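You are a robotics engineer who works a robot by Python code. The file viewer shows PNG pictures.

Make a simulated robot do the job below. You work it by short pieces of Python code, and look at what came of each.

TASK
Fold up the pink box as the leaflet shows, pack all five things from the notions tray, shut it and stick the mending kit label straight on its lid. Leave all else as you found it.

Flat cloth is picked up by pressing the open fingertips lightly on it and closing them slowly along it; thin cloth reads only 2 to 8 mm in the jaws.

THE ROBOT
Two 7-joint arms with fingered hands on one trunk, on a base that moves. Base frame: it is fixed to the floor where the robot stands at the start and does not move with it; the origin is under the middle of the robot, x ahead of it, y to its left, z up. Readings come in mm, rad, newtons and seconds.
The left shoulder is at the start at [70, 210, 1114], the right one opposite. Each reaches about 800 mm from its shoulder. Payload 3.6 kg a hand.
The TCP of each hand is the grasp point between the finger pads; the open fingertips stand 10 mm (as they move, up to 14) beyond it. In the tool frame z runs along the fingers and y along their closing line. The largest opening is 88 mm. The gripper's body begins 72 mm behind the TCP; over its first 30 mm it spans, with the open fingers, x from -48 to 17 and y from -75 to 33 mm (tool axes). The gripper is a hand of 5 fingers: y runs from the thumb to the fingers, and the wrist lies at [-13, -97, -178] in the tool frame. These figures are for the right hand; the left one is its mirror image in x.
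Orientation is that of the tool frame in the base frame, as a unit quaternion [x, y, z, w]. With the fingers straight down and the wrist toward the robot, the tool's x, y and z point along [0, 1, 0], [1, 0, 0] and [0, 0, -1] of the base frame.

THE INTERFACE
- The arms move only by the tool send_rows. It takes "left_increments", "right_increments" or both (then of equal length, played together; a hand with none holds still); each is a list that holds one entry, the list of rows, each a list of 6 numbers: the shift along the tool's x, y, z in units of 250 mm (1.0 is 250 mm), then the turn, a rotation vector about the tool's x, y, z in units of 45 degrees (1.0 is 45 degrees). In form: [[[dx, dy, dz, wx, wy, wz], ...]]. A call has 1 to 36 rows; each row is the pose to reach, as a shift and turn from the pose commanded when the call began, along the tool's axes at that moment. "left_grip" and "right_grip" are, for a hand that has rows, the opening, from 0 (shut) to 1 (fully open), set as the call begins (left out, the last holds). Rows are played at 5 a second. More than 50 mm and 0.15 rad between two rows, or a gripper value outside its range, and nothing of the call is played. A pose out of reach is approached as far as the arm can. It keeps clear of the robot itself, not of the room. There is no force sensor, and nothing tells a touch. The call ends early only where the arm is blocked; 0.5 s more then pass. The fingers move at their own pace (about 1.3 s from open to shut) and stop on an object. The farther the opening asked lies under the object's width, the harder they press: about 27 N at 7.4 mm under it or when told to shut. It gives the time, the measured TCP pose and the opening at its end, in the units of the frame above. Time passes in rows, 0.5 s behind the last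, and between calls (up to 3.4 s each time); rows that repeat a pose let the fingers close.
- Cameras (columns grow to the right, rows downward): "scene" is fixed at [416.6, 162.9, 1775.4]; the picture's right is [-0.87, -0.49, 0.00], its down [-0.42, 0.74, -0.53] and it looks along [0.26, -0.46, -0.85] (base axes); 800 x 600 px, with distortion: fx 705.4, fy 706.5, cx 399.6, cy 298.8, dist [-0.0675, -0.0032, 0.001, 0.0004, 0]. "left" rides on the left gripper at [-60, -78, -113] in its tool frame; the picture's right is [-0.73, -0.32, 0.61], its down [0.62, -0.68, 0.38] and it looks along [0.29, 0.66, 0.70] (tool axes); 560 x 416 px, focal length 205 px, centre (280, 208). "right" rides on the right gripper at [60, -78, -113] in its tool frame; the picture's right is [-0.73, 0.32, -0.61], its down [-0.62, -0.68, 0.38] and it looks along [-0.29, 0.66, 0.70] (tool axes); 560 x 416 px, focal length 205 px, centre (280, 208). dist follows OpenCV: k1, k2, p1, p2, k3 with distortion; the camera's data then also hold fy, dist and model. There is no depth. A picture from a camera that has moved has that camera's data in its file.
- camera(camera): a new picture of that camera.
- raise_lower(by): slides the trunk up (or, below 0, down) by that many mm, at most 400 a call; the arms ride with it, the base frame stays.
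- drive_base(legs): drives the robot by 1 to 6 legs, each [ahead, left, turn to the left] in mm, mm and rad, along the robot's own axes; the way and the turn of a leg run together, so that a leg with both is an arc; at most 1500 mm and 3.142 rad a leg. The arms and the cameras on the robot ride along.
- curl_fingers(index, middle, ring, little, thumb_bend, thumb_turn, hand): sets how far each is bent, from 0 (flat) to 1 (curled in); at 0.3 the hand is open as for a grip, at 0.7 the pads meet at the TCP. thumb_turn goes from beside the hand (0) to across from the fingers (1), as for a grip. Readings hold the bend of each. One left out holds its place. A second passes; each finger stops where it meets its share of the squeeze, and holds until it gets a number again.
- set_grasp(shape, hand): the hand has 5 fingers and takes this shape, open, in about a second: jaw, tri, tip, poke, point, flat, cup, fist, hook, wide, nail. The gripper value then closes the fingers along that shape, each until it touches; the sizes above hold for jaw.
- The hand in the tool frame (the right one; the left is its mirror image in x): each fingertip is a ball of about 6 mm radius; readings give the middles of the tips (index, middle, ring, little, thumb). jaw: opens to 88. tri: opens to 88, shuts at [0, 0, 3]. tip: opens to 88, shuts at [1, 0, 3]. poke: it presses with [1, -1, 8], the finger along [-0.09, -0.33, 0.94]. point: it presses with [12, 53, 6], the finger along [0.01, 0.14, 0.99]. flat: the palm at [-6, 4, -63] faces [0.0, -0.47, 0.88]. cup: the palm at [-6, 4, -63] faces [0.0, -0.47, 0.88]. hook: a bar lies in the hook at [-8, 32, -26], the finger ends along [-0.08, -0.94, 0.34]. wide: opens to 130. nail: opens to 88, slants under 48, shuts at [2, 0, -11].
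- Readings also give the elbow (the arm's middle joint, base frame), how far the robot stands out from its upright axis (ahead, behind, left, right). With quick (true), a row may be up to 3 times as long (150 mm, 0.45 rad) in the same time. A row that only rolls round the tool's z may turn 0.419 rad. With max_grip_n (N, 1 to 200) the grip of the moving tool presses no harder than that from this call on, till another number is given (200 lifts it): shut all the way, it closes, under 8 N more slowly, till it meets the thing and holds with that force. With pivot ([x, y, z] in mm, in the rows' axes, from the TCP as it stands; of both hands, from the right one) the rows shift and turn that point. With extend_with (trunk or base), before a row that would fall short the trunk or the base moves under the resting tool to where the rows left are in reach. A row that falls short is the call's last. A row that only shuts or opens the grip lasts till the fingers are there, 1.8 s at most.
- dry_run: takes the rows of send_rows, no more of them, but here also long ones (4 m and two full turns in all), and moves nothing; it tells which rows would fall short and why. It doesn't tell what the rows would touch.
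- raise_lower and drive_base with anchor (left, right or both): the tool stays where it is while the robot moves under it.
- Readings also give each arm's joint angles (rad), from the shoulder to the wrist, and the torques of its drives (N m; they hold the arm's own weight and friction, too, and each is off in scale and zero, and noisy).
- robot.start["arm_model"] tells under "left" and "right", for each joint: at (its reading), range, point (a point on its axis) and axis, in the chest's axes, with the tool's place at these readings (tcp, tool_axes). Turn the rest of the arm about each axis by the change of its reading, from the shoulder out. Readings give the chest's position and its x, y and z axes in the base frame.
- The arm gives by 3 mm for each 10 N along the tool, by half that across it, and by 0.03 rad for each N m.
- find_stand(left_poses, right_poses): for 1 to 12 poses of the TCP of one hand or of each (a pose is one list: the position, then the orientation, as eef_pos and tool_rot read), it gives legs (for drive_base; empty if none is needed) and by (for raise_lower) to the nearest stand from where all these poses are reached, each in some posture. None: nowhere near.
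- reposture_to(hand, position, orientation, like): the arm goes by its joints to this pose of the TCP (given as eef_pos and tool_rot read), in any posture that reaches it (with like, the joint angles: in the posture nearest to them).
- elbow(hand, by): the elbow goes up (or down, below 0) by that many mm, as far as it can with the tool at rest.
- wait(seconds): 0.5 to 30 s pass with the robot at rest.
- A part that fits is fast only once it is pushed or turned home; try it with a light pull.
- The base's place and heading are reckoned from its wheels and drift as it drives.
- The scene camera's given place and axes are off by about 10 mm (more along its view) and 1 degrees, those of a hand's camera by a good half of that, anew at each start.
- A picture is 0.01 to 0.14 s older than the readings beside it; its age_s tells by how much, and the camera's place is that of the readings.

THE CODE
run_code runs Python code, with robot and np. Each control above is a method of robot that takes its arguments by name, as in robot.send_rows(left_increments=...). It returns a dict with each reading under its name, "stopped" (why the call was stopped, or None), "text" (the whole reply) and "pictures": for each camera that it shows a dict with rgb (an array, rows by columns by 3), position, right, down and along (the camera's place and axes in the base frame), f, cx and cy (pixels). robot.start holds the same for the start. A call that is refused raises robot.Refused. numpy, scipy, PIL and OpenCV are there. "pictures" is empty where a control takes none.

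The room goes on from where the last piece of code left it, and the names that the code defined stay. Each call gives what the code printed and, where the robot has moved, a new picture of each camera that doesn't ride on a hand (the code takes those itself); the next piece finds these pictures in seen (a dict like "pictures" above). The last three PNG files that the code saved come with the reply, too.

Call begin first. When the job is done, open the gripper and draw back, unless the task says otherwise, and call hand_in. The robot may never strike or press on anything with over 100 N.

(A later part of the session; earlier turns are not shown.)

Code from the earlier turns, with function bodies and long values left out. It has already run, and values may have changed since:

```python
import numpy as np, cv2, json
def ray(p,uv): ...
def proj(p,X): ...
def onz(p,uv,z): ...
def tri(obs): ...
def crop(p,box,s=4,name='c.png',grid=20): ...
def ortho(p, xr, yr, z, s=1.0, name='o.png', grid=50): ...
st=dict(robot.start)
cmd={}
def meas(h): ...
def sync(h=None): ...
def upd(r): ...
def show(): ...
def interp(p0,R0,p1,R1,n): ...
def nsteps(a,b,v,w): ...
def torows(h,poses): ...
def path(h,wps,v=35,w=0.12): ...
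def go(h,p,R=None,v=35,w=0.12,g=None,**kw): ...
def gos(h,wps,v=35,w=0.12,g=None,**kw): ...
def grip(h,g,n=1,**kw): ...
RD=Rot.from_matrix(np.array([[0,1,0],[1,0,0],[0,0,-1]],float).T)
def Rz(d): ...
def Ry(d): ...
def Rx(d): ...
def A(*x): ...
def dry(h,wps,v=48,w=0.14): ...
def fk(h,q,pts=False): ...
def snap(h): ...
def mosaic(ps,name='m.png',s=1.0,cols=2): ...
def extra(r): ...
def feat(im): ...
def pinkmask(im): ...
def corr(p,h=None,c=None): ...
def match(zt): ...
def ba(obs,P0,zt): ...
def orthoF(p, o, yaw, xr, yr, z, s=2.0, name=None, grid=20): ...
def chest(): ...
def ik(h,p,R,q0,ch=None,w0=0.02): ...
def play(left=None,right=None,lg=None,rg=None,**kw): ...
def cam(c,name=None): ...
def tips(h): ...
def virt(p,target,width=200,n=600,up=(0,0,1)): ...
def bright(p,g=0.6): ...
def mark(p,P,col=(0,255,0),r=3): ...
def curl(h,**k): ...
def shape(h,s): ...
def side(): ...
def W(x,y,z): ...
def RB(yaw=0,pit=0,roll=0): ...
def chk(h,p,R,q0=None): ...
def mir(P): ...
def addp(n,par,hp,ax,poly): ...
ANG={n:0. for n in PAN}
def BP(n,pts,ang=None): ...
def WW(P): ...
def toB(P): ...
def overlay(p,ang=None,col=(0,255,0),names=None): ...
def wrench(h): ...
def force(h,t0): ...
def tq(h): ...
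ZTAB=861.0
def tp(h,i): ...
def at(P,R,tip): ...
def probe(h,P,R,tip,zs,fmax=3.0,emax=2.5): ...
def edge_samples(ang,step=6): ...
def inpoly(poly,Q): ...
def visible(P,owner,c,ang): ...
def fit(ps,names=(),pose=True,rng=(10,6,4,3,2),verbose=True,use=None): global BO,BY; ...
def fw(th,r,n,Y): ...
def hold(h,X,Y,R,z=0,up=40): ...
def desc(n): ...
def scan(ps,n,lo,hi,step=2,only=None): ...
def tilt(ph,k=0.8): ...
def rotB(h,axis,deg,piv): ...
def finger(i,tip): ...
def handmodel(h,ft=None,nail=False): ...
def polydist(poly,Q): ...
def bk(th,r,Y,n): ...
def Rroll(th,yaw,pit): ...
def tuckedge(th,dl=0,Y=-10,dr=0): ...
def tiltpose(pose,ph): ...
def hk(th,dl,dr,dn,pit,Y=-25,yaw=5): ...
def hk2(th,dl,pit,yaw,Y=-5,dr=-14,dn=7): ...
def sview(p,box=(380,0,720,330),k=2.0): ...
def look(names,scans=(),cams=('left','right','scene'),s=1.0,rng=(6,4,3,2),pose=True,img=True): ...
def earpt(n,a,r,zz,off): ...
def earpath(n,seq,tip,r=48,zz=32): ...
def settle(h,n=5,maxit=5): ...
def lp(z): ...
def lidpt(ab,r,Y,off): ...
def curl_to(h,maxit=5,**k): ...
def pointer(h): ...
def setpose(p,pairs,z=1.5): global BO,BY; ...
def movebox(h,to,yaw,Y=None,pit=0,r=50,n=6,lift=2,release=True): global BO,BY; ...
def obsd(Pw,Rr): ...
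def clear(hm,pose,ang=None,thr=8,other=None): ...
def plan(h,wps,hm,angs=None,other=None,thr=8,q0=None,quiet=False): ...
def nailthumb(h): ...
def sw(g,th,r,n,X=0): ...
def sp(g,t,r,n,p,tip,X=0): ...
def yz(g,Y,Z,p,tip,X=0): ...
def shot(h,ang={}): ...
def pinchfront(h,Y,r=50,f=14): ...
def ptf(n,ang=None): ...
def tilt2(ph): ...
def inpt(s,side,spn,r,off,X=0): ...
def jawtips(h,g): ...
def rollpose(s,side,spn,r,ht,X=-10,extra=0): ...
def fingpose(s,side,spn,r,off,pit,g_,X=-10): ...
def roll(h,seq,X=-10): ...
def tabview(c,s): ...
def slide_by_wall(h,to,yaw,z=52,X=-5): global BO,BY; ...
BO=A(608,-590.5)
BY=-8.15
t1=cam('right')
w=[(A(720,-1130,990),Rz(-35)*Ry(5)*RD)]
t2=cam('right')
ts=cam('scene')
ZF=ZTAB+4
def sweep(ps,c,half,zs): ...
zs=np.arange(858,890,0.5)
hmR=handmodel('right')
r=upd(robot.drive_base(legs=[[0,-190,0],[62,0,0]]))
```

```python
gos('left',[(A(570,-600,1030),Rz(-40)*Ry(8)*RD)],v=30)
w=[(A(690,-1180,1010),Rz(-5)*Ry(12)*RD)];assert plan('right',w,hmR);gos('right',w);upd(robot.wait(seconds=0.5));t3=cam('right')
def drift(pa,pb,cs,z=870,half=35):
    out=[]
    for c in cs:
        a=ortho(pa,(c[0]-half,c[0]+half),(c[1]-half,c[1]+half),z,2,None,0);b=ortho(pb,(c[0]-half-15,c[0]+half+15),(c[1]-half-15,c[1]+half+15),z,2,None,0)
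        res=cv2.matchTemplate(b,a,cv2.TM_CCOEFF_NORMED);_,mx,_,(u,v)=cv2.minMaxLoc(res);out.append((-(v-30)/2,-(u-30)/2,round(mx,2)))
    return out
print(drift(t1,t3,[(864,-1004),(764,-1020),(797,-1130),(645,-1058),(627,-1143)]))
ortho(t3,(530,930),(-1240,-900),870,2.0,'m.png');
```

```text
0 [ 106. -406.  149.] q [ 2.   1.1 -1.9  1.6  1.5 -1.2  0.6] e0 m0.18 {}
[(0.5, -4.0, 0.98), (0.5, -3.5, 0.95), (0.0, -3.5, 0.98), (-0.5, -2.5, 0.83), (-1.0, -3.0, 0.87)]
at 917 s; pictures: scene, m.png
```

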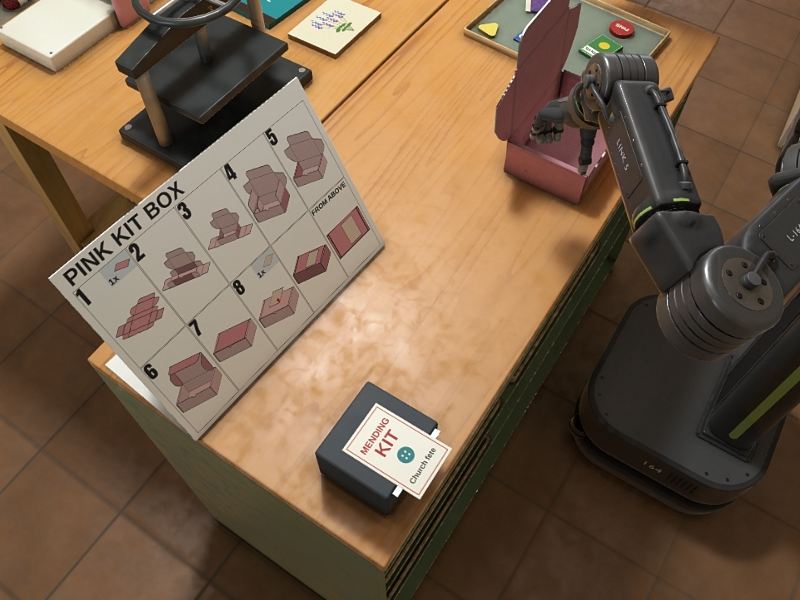

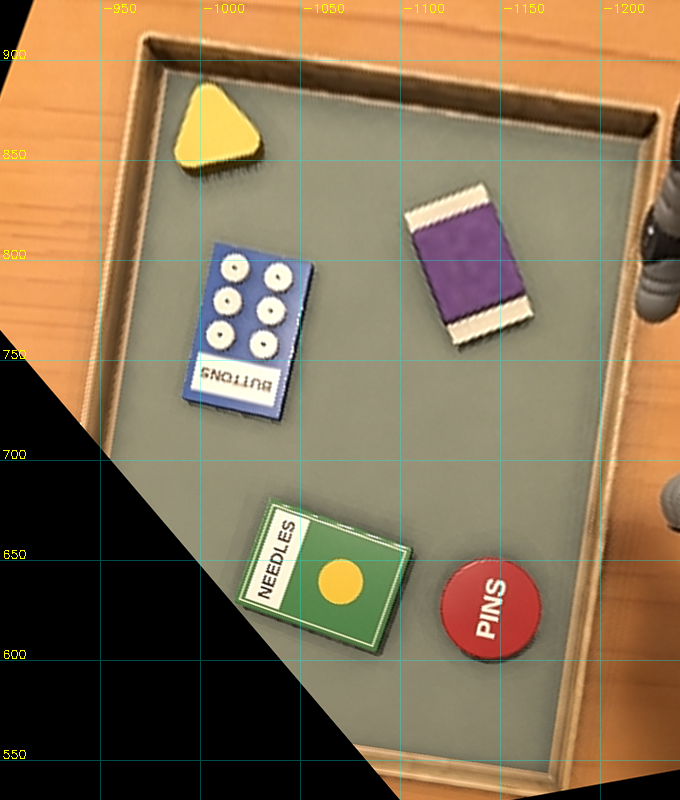

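```python
SOFF=A(0,-3.3,0)
def cam(c,name=None):
    r=robot.camera(camera=c);p=r['pictures'][c];p['h']=c;p=corr(p)
    if c=='scene': p['position']=p['position']+SOFF
    return p
def probez(h,p,R,zs,emax=1.8):
    e0=meas(h)[0]-cmd[h][0];t0=tq(h)
    for z in zs:
        go(h,A(p[0],p[1],z),R);e=meas(h)[0]-cmd[h][0]-e0
        print(z,'err',e,'F',force(h,t0),'tipz',tips(h)[[0,1,4],2])
        if e[2]>emax: break
def approach(h,p,R,z,g,up=60):
    gos(h,[(A(p[0],p[1],z+up),R),(A(p[0],p[1],z+10),R)],v=25,g=g);upd(robot.wait(seconds=0.5));sync(h);go(h,A(p[0],p[1],z+6),R)
Rn=Rz(-18)*RD;pn=A(642,-1062,0)+Rn.apply([1,0,0])
assert plan('right',[(A(pn[0],pn[1],872),Rn)],hmR,thr=0)
approach('right',pn,Rn,872,0.8);print(st['right_fingertips'])
probez('right',pn,Rn,[876,874.5,873,871.5,870,868.5])
b=cam('right');mosaic([b],s=1.3,cols=1)
```

```text
0 [  51. -290.   11.] q [ 1.6  0.9 -1.9  2.1  0.8 -1.3  1.6] e0 m0.15 {'TRAY idxT': -18}
[[7.0, 41.3, 2.8], [-8.0, 41.4, 3.3], [-21.5, -5.8, -47.4], [-30.7, -6.5, -51.8], [-0.8, -42.1, 2.6]]
876 err [1.2 0.3 0. ] F [ 0.85  0.25 -0.43] tipz [873.48 873.03 873.3 ]
874.5 err [-0.1 -0.7  0.8] F [-0.27  0.01  0.35] tipz [872.72 872.29 872.65]
873 err [ 1.2 -1.2 -0.3] F [ 1.23  1.51 -0.06] tipz [870.06 869.66 870.1 ]
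871.5 err [ 1.2 -1.3  0.7] F [-0.51 -1.15  3.27] tipz [869.79 870.28 869.36]
870 err [ 0.9 -0.4  4.4] F [1.98 0.69 3.49] tipz [872.05 872.56 871.5 ]
at 923 s; pictures: scene, m.png
```

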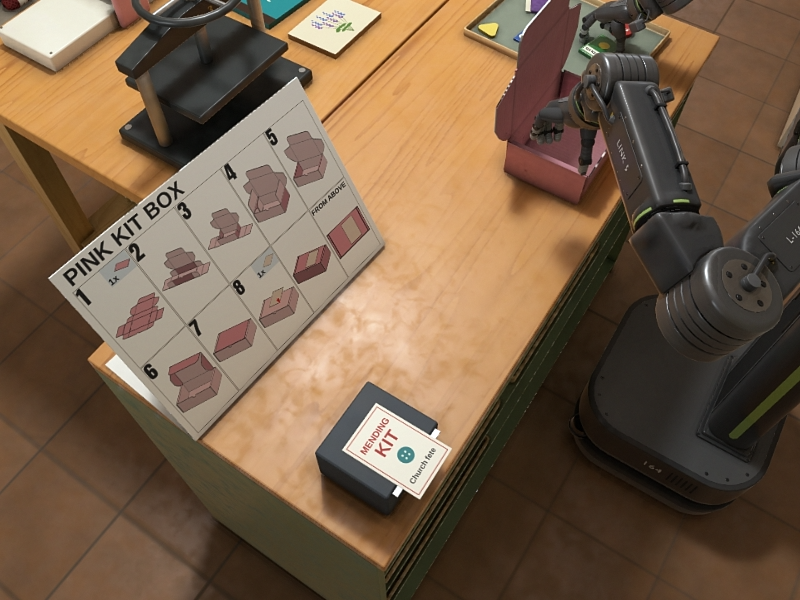

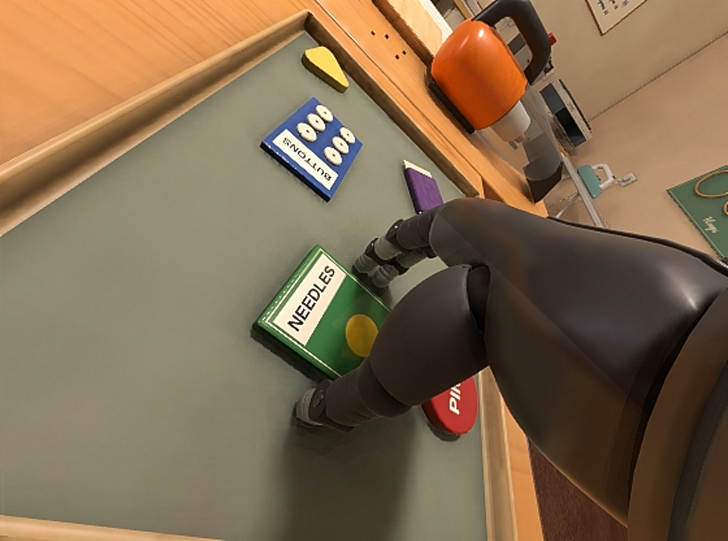

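```python
go('right',A(pn[0],pn[1],873.3),Rn);grip('right',0,8,max_grip_n=9);print(st['right_grip_width'],st['right_fingertips'])
go('right',A(pn[0],pn[1],895),Rn,v=6);print(st['right_grip_width'])
b=cam('right');mosaic([b,cam('left')],s=1.1)
ps=look(['front','back','lid'],rng=(6,4,3,2),img=False,cams=('left','scene'))
hmR=handmodel('right');print(clear(hmR,(W(5,45,14),RB(90)),thr=12));chk('right',W(5,45,14),RB(90))
```

```text
49.9 [[7.0, 30.0, 2.5], [-6.8, 30.3, 3.4], [-21.6, -5.9, -51.3], [-29.8, -7.0, -56.8], [-0.3, -32.7, 1.9]]
49.9
fit BO [ 613.19 -770.17] BY -3.69 {'front': 77.0, 'back': 92.7, 'lid': -6.0} n [155, 132] med 0.49
{'thT-base': 3, 'idxT-base': 3, 'midT-base': 2, 'flange-lid': 7, 'flange-tuck': 9, 'mid-inL': 9, 'idx-inL': 8, 'idxT-inL': 12, 'thT-table': 5, 'idxT-table': 6, 'midT-table': 5}
right [ 621.07 -725.58  875.  ] q [ 1.47  0.2  -1.69  1.54  1.66 -0.81 -0.31] err 0.0 margin 0.61 elbow [  516.77 -1090.65  1096.02]
at 927 s; pictures: scene, m.png
```

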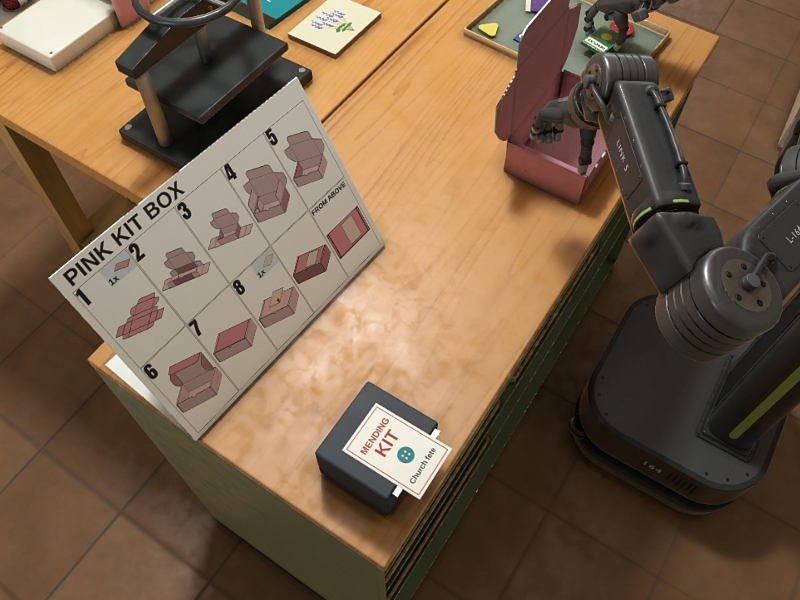

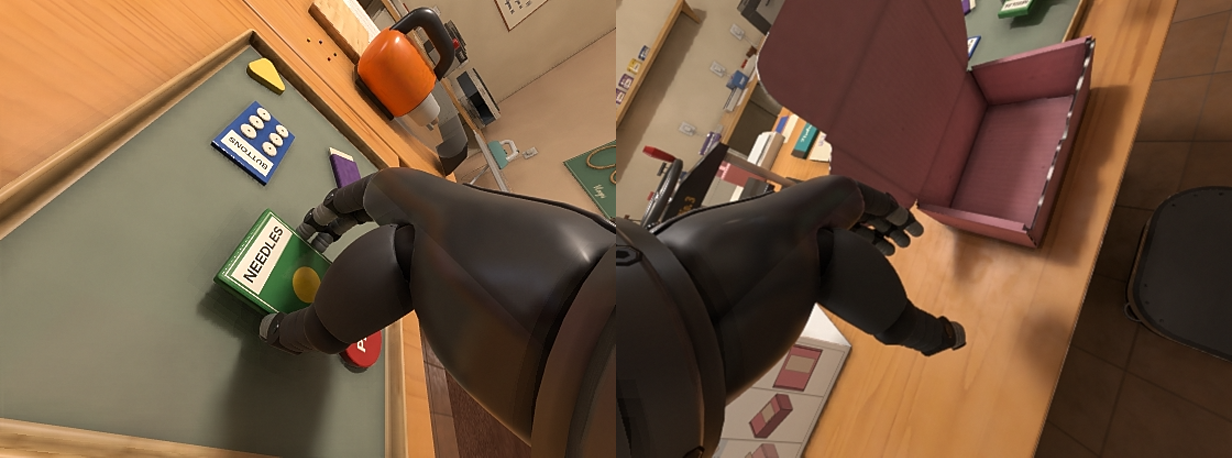

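```python
show()
print(BO,BY,ANG)
pl=cam('left'); pr=cam('right'); ps=cam('scene')
from PIL import Image
Image.fromarray(pl['rgb']).resize((1120,832)).save('l.png')
Image.fromarray(pr['rgb']).resize((1120,832)).save('r.png')
Image.fromarray(ps['rgb']).resize((1200,900)).save('s.png')
```

```text
left [ 569.7 -597.2 1028.2] err [-0.3  2.8 -1.8] rot [ 0.06 -0.17  0.19] w 64.9 q [ 2.33  1.4  -2.06  2.3   1.7  -1.2   0.28]
right [  643.2 -1060.9   894.5] err [ 0.89  0.15 -0.5 ] rot [-0.35 -0.11  0.02] w 49.9 q [ 1.8   0.92 -2.05  2.15  0.83 -1.24  1.67]
[ 613.19 -770.17] -3.6864948232120542 {'base': 0, 'front': 77.02812179058682, 'back': 92.65182075519175, 'lid': -6.021933810475017, 'tuck': 2.6004801304791454, 'efL': 90, 'ebL': 90, 'dustL': 0.9750725586509017, 'sideL': 90.19714636972546, 'spL': 90, 'inL': 0, 'efR': 90, 'ebR': 90, 'dustR': 0.2249843164274936, 'sideR': 90, 'spR': 90, 'inR': 0.0}
at 927 s; pictures: l.png, r.png, s.png
```

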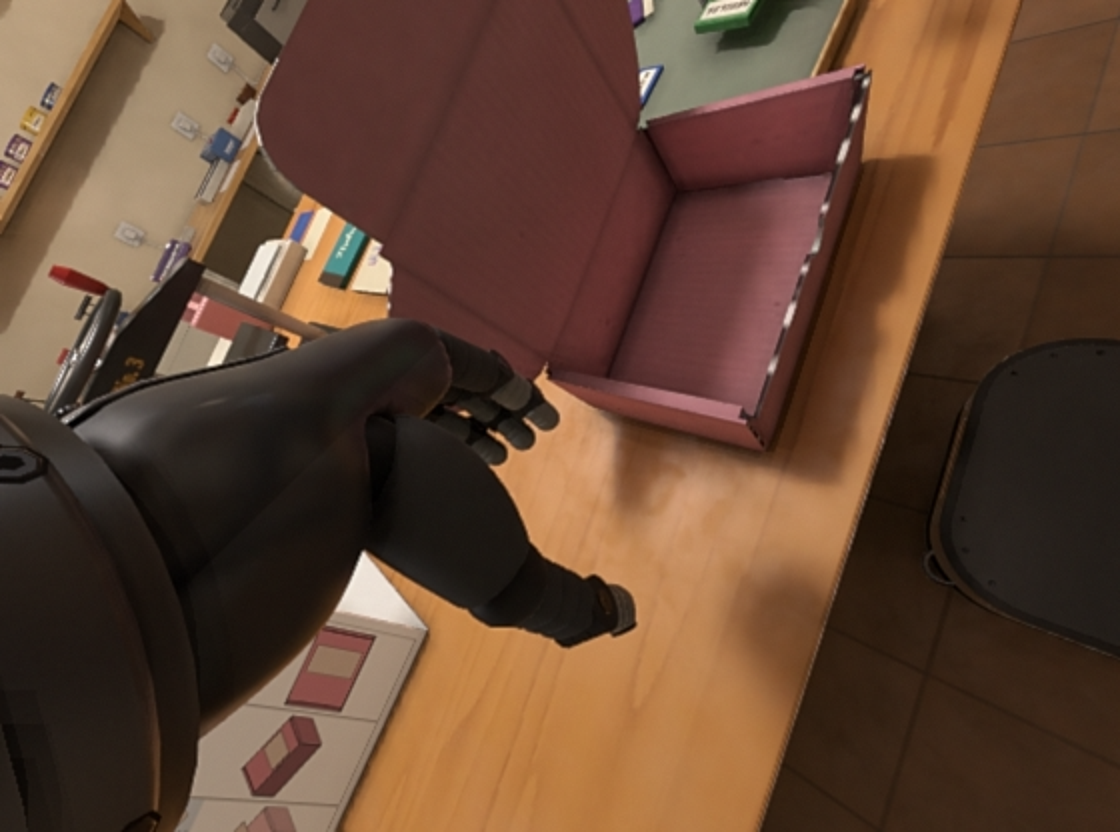

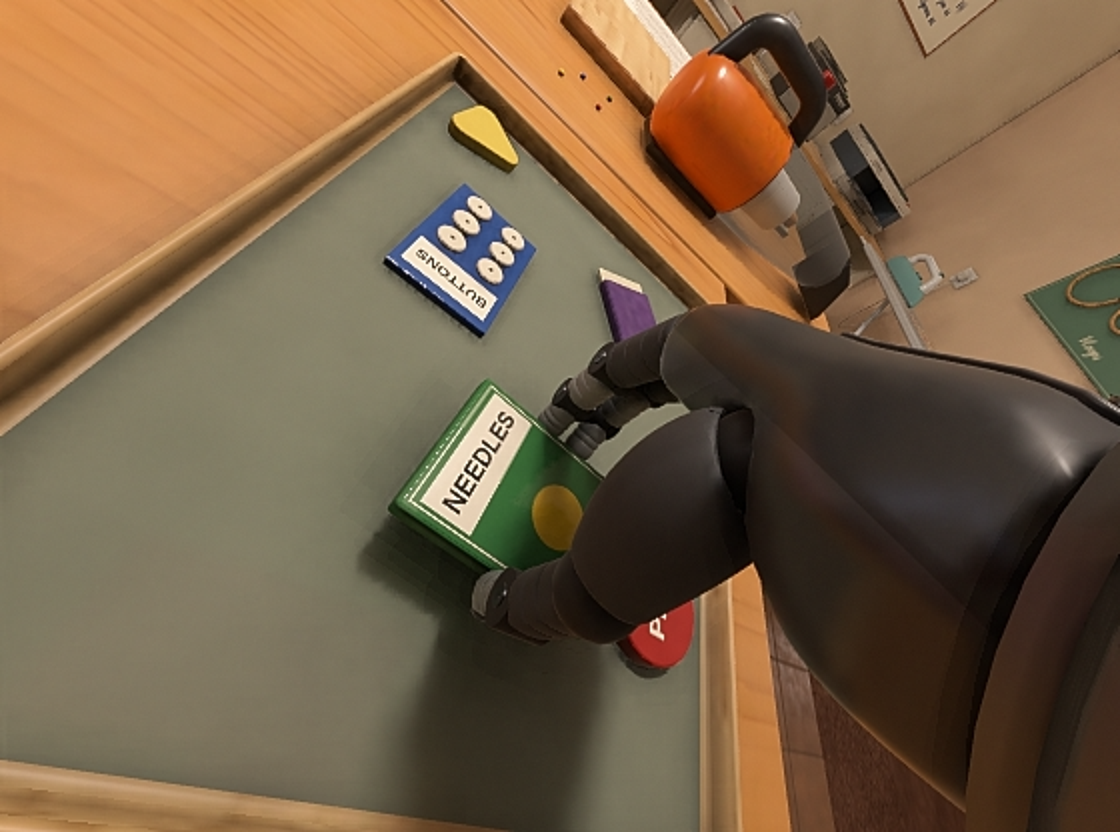

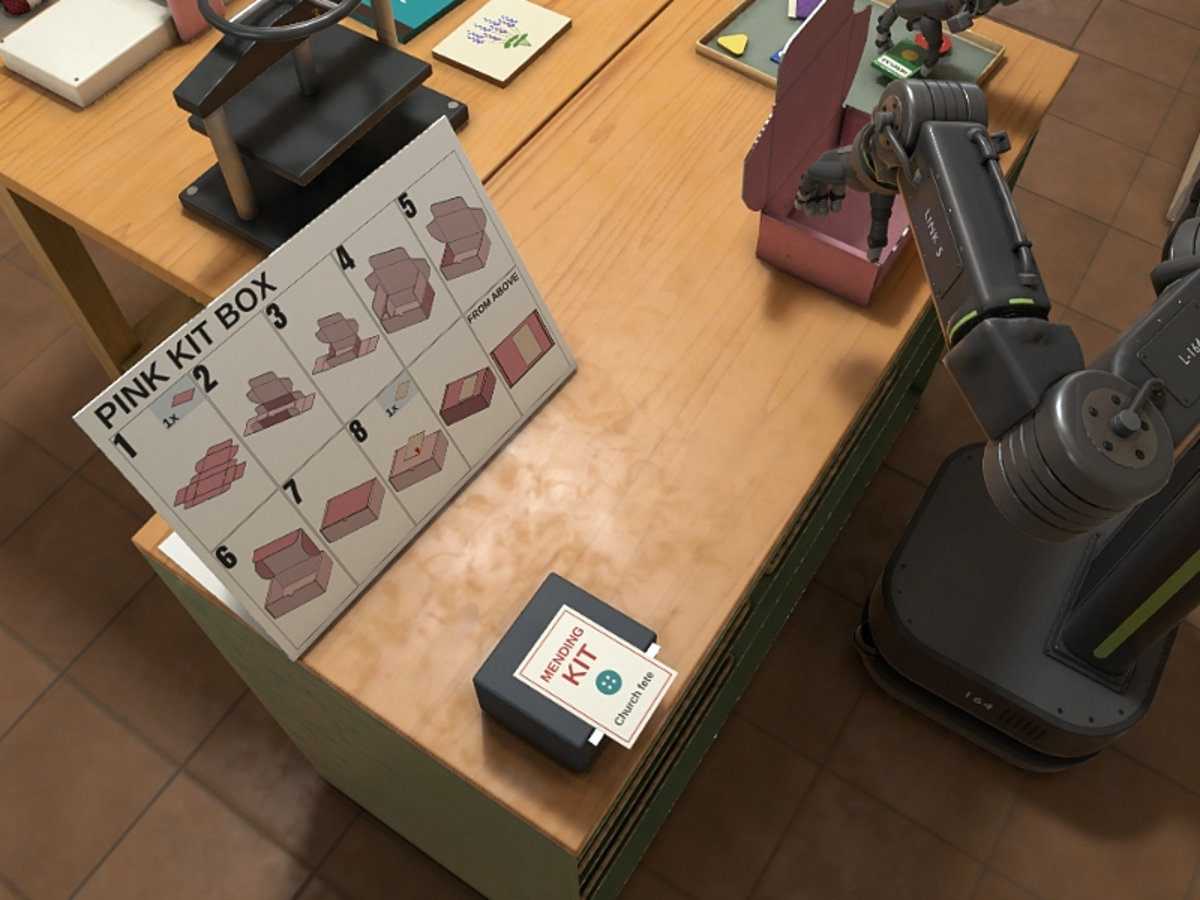

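```python
BO=np.array([610.,-770.]);BY=-3.5
ANG.update(front=84,back=87,lid=-1,tuck=2)
look(['front','back','lid','tuck'],cams=('left','scene'),rng=(4,3,2,2))
hm=handmodel('right')
wps=[(A(642,-1061,1000),Rz(-18)*RD),(W(-10,-180,140),RB(35)),(W(-10,-60,130),RB(70)),(W(0,45,110),RB(90)),(W(0,45,60),RB(90)),(W(0,45,13),RB(90))]
print(plan('right',wps,hm,other=None))
print(st['left_eef_pos'], toB(st['left_eef_pos']))
```

```text
fit BO [ 613.24 -770.17] BY -3.66 {'front': 79.8, 'back': 91.9, 'lid': -4.6, 'tuck': 1.3} n [160, 129] med 0.45
0 [  47. -288.  139.] q [ 2.1  0.9 -2.1  2.2  1.2 -1.3  1.5] e0 m0.13 {}
1 [ -10. -180.  140.] q [ 1.9  0.9 -1.8  2.3  1.3 -1.   0.8] e0 m0.24 {}
2 [-10. -60. 130.] q [ 1.8  0.6 -1.7  2.   1.6 -0.9  0.2] e0 m0.53 {}
3 [  0.  45. 110.] q [ 1.6  0.2 -1.6  1.6  1.8 -0.9 -0.3] e0 m0.48 {}
4 [ 0. 45. 60.] q [ 1.5  0.2 -1.6  1.6  1.7 -0.9 -0.3] e0 m0.53 {}
5 [ 0. 45. 13.] q [ 1.4  0.2 -1.6  1.6  1.6 -0.8 -0.3] e0 m0.57 {'thT-base': 2, 'idxT-base': 2, 'midT-base': 1, 'thT-table': 4, 'idxT-table': 4, 'midT-table': 4}
True
[569.7, -597.2, 1028.2] [-54.49 169.84 167.2 ]
at 927 s; pictures: m.png
```

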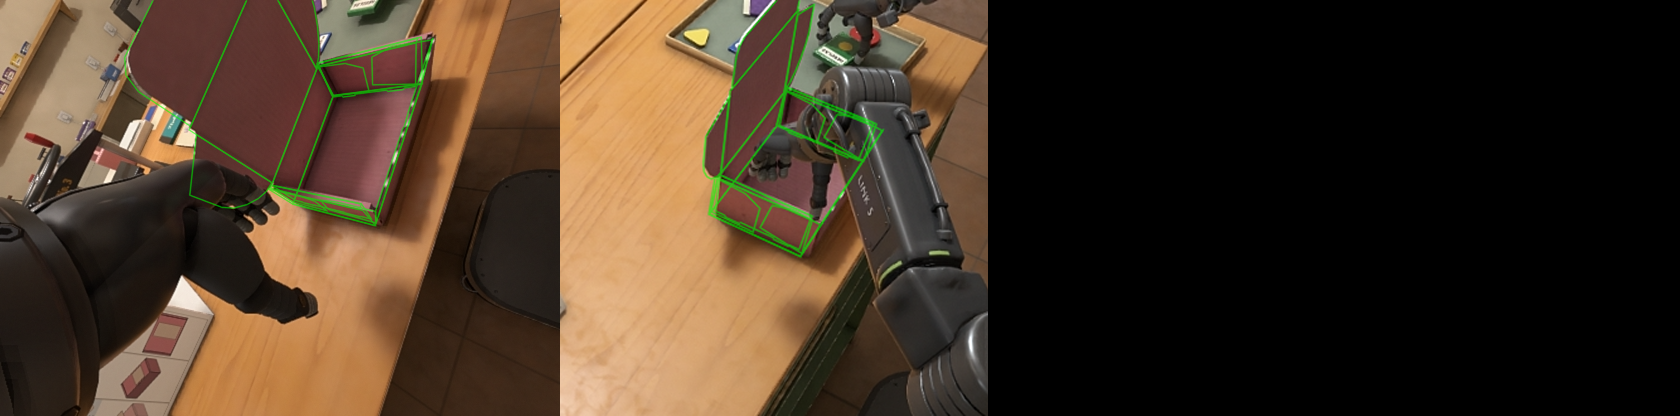

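```python
go('left',A(570,-520,1040),Rz(-40)*Ry(8)*RD)
gos('right',wps[:4],v=25,w=0.1)
show()
look(['front','back','lid','tuck'],cams=('left','right','scene'),rng=(5,3,2,2))
```

```text
left [ 568.6 -518.7 1038.6] err [-1.4  1.3 -1.4] rot [ 0.05 -0.17  0.14] w 64.9 q [ 2.35  1.6  -1.99  2.18  1.76 -1.36 -0.01]
right [ 616.5 -723.6  970.5] err [ 0.39  1.66 -0.5 ] rot [-0.34  0.01 -0.24] w 49.9 q [ 1.74  0.2  -1.72  1.59  1.9  -0.83 -0.28]
fit BO [ 616.37 -771.64] BY -3.76 {'front': 76.1, 'back': 87.7, 'lid': 3.8, 'tuck': -3.9} n [117, 35, 38] med 0.49
at 934 s; pictures: scene, m.png
```

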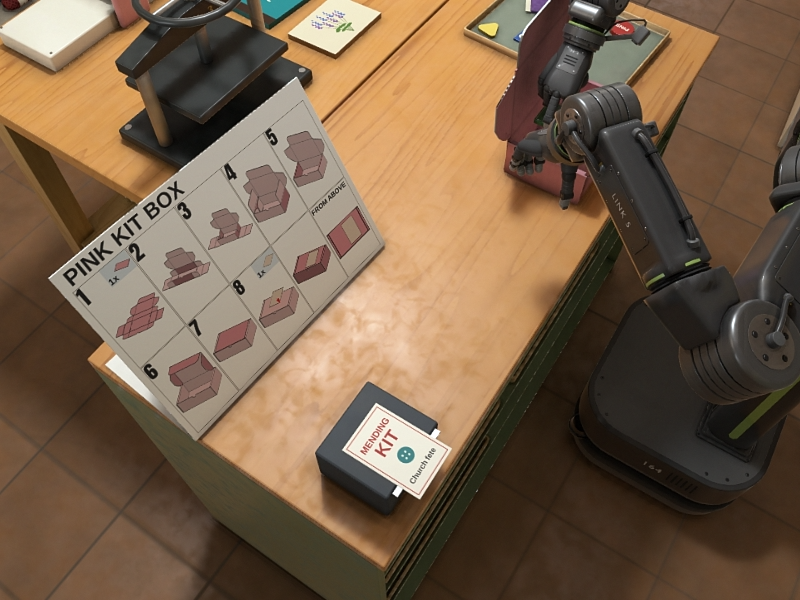

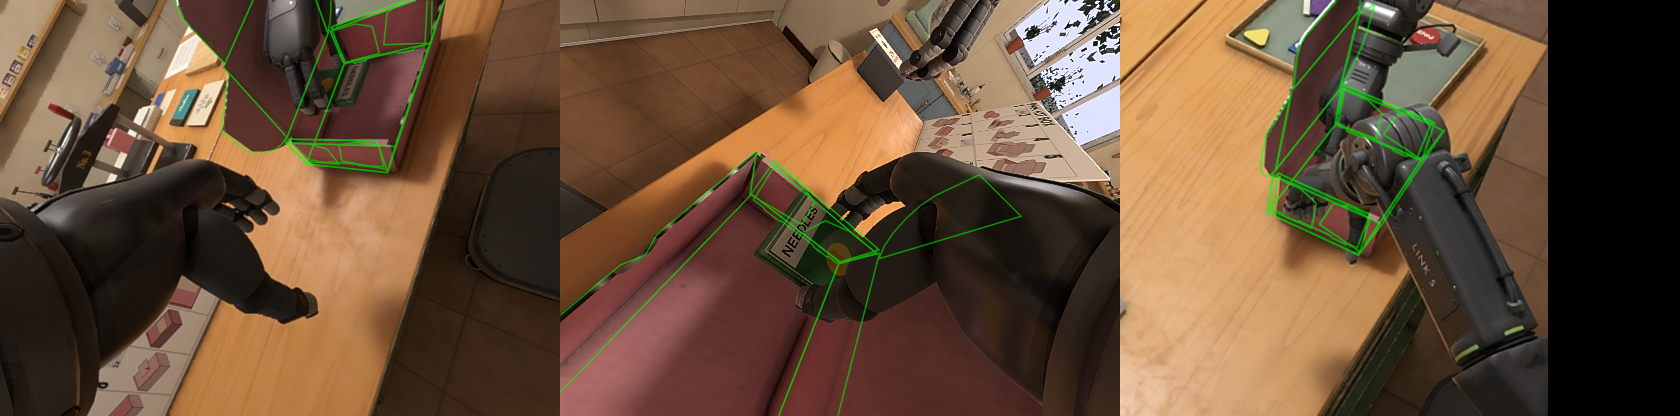

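```python
BO=np.array([609.,-770.]);BY=-3.5
ANG.update(front=85,back=86,lid=0,tuck=2)
pl=cam('left'); pr=cam('right')
```

```text
at 934 s; pictures: none, as the robot has not moved
```

```python
mosaic([overlay(pl),overlay(pr)],s=1.7,cols=2)
```

```text
at 934 s; pictures: m.png
```

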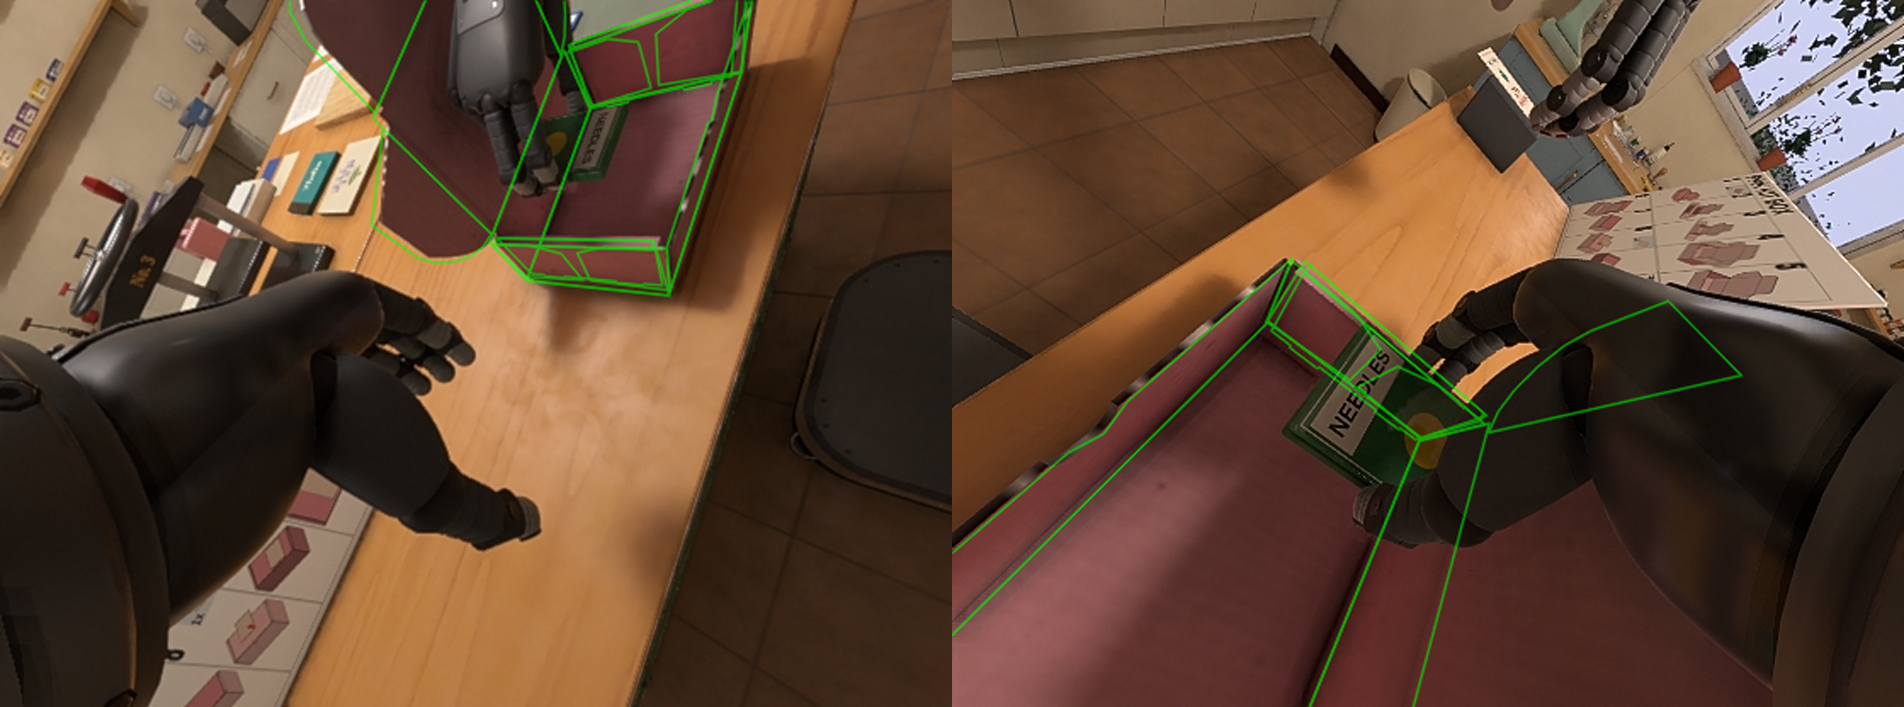

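```python
BO=np.array([610.,-770.5]);BY=-3.5
ANG.update(front=83,back=87,lid=0,tuck=2)
print(plan('right',[(W(3,45,110),RB(90)),(W(3,45,60),RB(90)),(W(3,45,13),RB(90))],handmodel('right'),thr=15))
go('right',W(3,45,24),RB(90),v=15)
probez('right',W(3,45,0),RB(90),[ZTAB+z for z in (18,15,13,12)],emax=0.8)
mosaic([cam('left'),cam('right')],s=1.5)
```

```text
0 [  3.  45. 110.] q [ 1.7  0.2 -1.6  1.6  1.8 -0.9 -0.3] e0 m0.50 {}
1 [ 3. 45. 60.] q [ 1.5  0.2 -1.6  1.6  1.7 -0.9 -0.3] e0 m0.55 {'mid-spL': 13, 'idx-spL': 12, 'idxT-spL': 12, 'midT-spL': 13, 'mid-inL': 12, 'idx-inL': 12, 'idxT-inL': 12, 'midT-inL': 12}
2 [ 3. 45. 13.] q [ 1.4  0.2 -1.6  1.6  1.6 -0.8 -0.3] e0 m0.57 {'midT-base': 1, 'thT-base': -1, 'mid-base': 14, 'idx-base': 14, 'idxT-base': 2, 'idx-efL': 12, 'mid-ebL': 13, 'idx-ebL': 14, 'idx-sideL': 15, 'idx-spL': 15, 'mid-inL': 9, 'idx-inL': 8, 'idxT-inL': 12, 'midT-inL': 13, 'thT-table': 2, 'idxT-table': 4, 'midT-table': 4}
True
879.0 err [0.  0.8 1. ] F [ 0.76  1.16 -1.17] tipz [875.27 874.4  873.93]
at 937 s; pictures: scene, m.png
```

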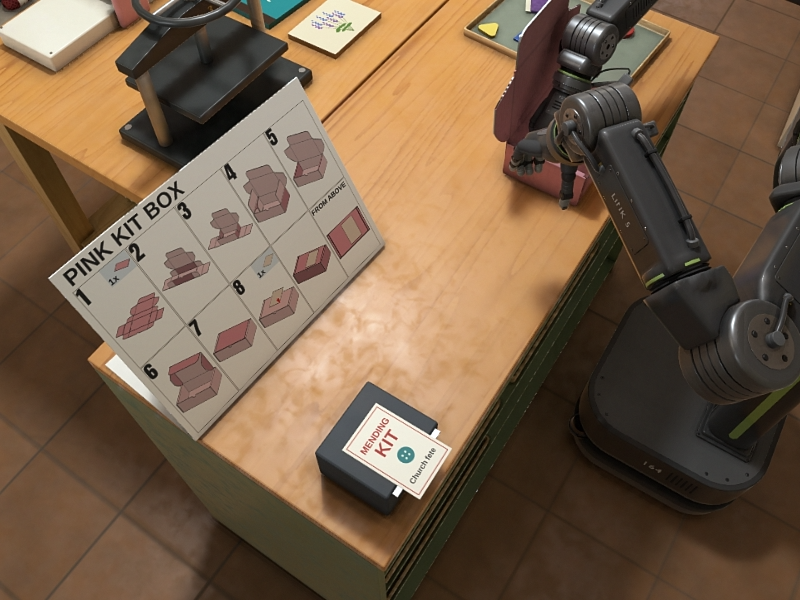

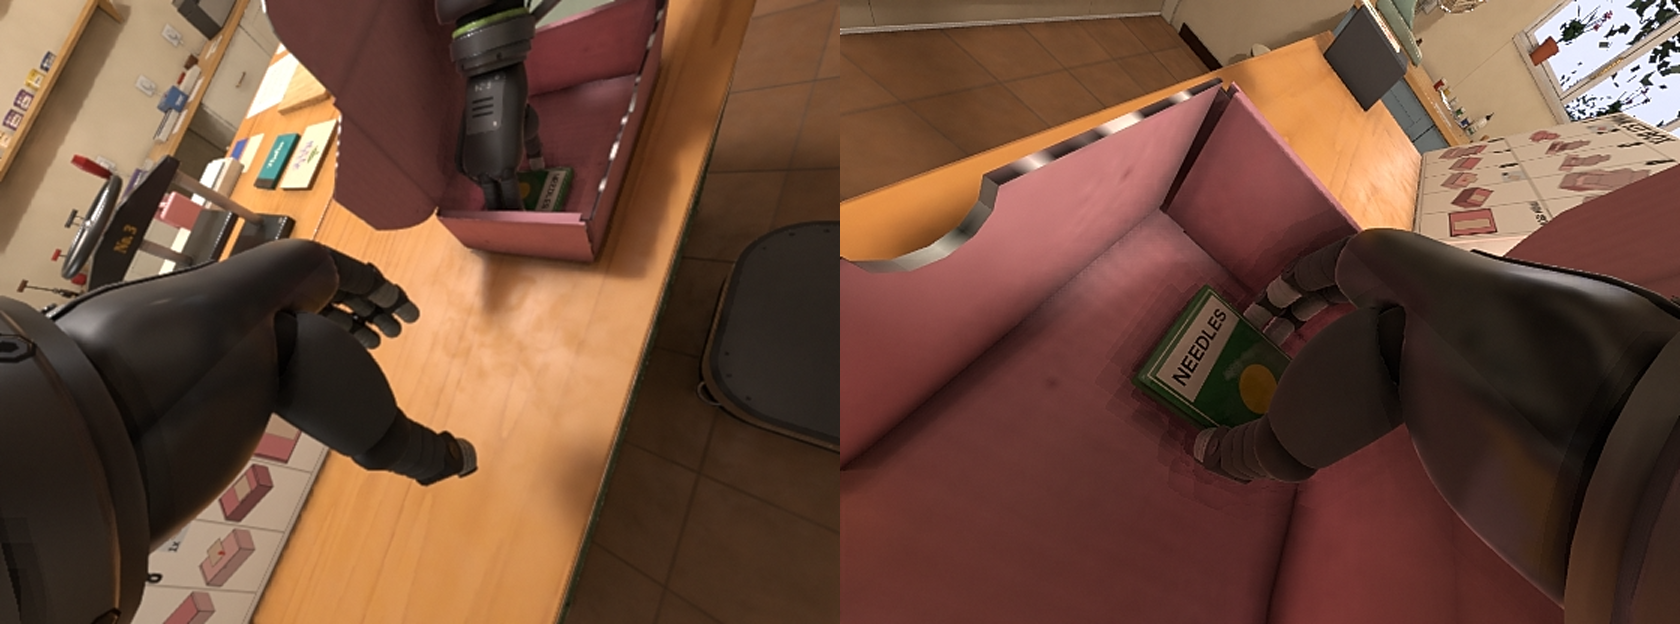

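```python
probez('right',W(3,45,0),RB(90),[ZTAB+z for z in (16,14,12.5)],emax=1.2)
grip('right',62/88,4)
print(st['right_fingertips'])
go('right',W(3,42,110),RB(90),v=15)
mosaic([cam('left'),cam('right')],s=1.5)
```

```text
877.0 err [-0.5  0.3 -0.8] F [-1.53 -2.19  2.02] tipz [872.46 871.61 871.13]
875.0 err [ 0.2  0.2 -0.1] F [-0.1   0.38  0.06] tipz [870.86 870.31 871.34]
873.5 err [0.2 0.4 0.4] F [-0.23  0.05  2.14] tipz [869.92 869.37 870.17]
[[7.4, 36.8, 2.8], [-6.7, 37.9, 3.8], [-21.5, -6.3, -46.7], [-31.2, -6.9, -51.0], [0.8, -38.8, 2.7]]
at 943 s; pictures: scene, m.png
```

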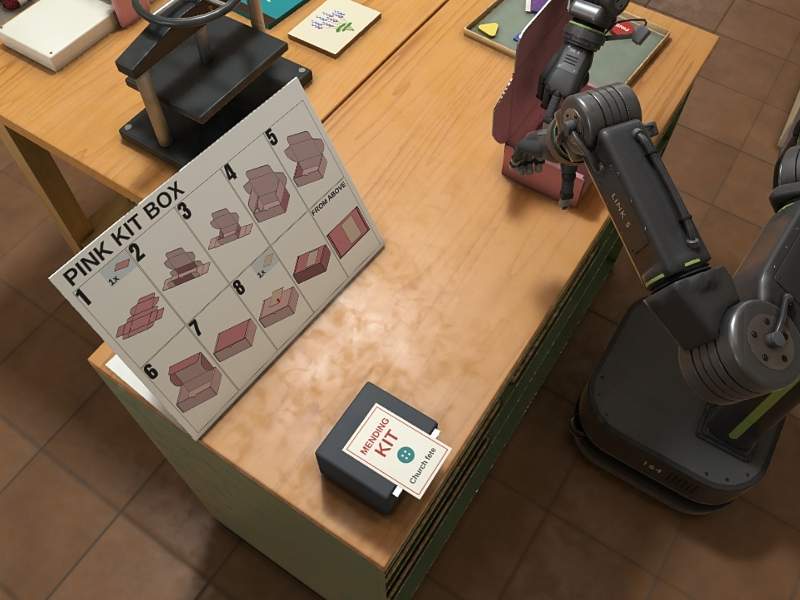

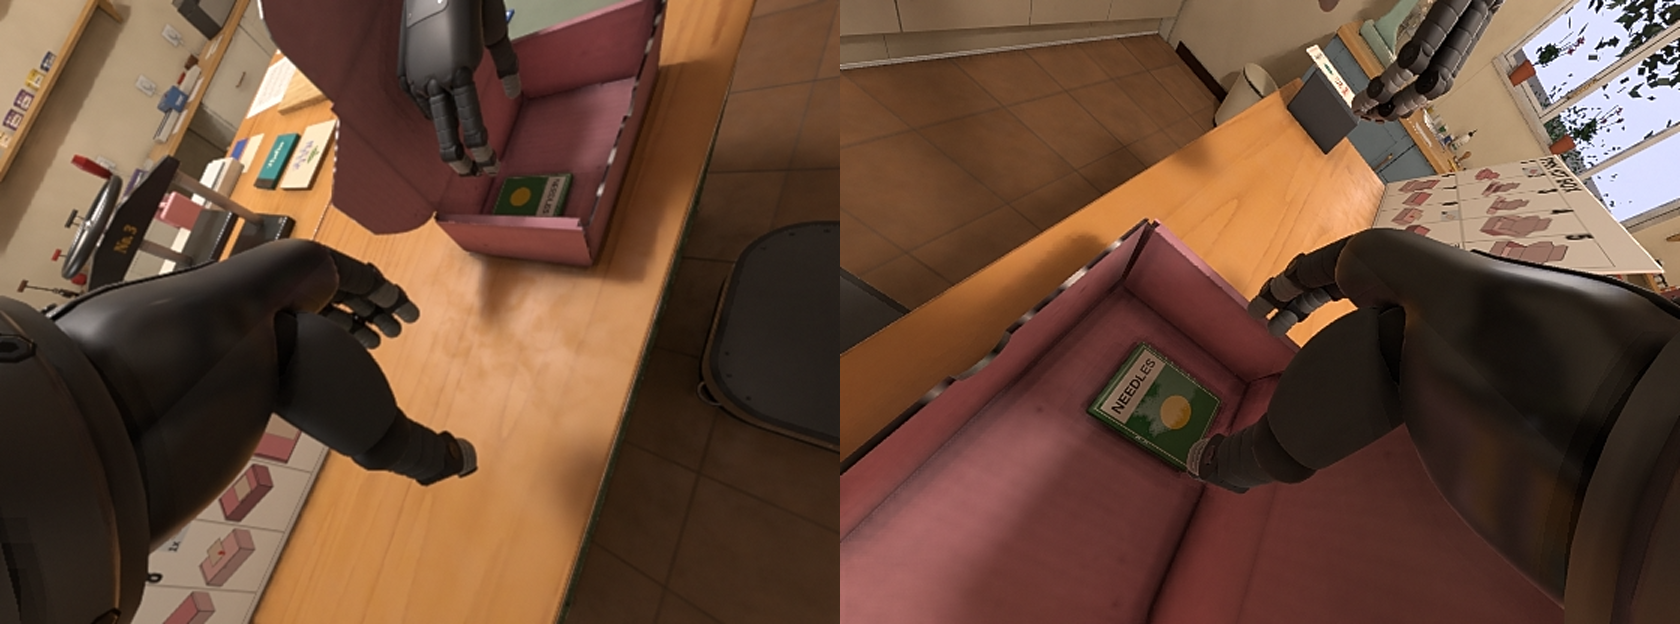

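```python
gos('right',[(W(-10,-60,130),RB(70)),(W(-10,-150,140),RB(70))],v=30)
ps=look(['front','back','lid','tuck'],cams=('left','right','scene'),rng=(5,3,2,2),img=False)
mosaic([overlay(ps[0]),overlay(ps[1])],s=1.6)
```

```text
fit BO [ 604.02 -767.2 ] BY -3.45 {'front': 88.3, 'back': 85.1, 'lid': 1.1, 'tuck': 2.5} n [75, 138, 98] med 0.48
at 945 s; pictures: scene, m.png
```

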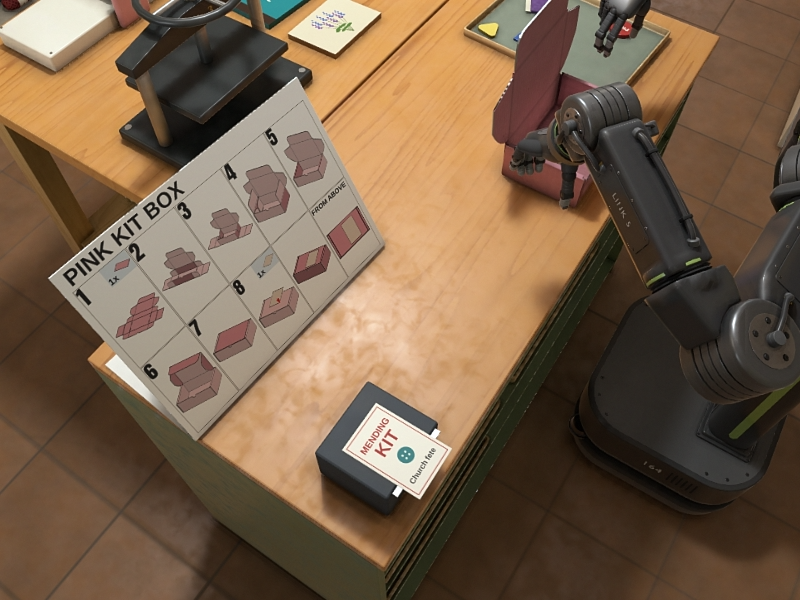

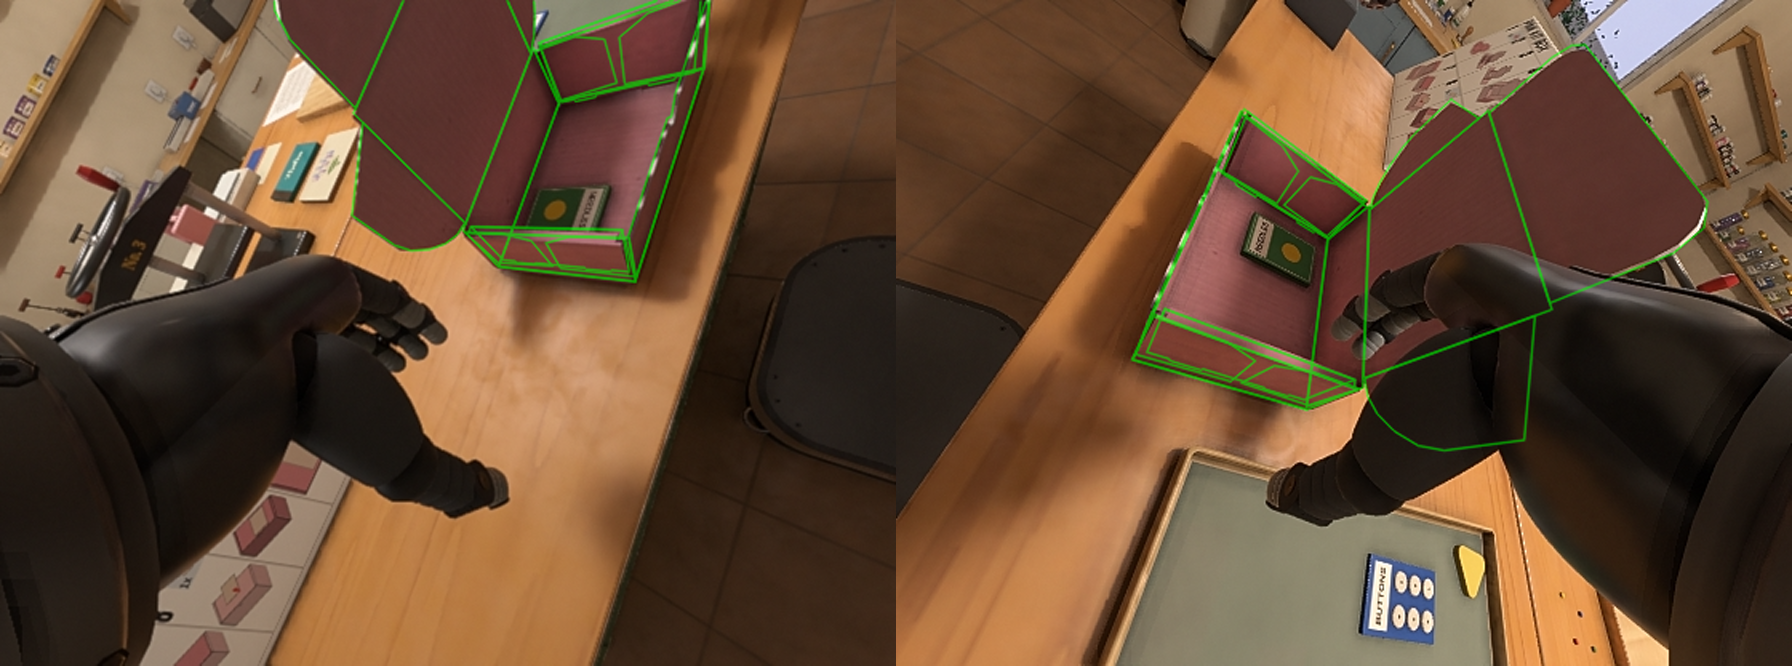

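```python
hm=handmodel('right')
Rb=Rz(78)*RD
wps=[(A(640,-1010,1000),Rz(72)*RD),(A(764,-1023.5,940),Rb),(A(764,-1023.5,874),Rb)]
print(plan('right',wps,hm,thr=20))
gos('right',wps[:2],v=30)
p=cam('right')
ortho(p,(690,910),(-1180,-960),867,s=4,grid=20)
Image.fromarray(p['rgb']).resize((1120,832)).save('r.png')
```

```text
0 [  51. -240.  139.] q [ 1.7  1.  -1.6  1.8  2.  -1.1 -0.6] e0 m0.36 {}
1 [ 175. -246.   79.] q [ 1.5  0.6 -1.6  1.   2.1 -1.2 -1.1] e0 m0.20 {}
2 [ 175. -246.   13.] q [ 1.4  0.6 -1.5  1.   2.1 -1.1 -1.2] e0 m0.26 {'midT-table': 3, 'thT-table': 3, 'mid-table': 17, 'idx-table': 18, 'idxT-table': 4, 'TRAY thT': -19}
True
at 948 s; pictures: scene, o.png, r.png
```

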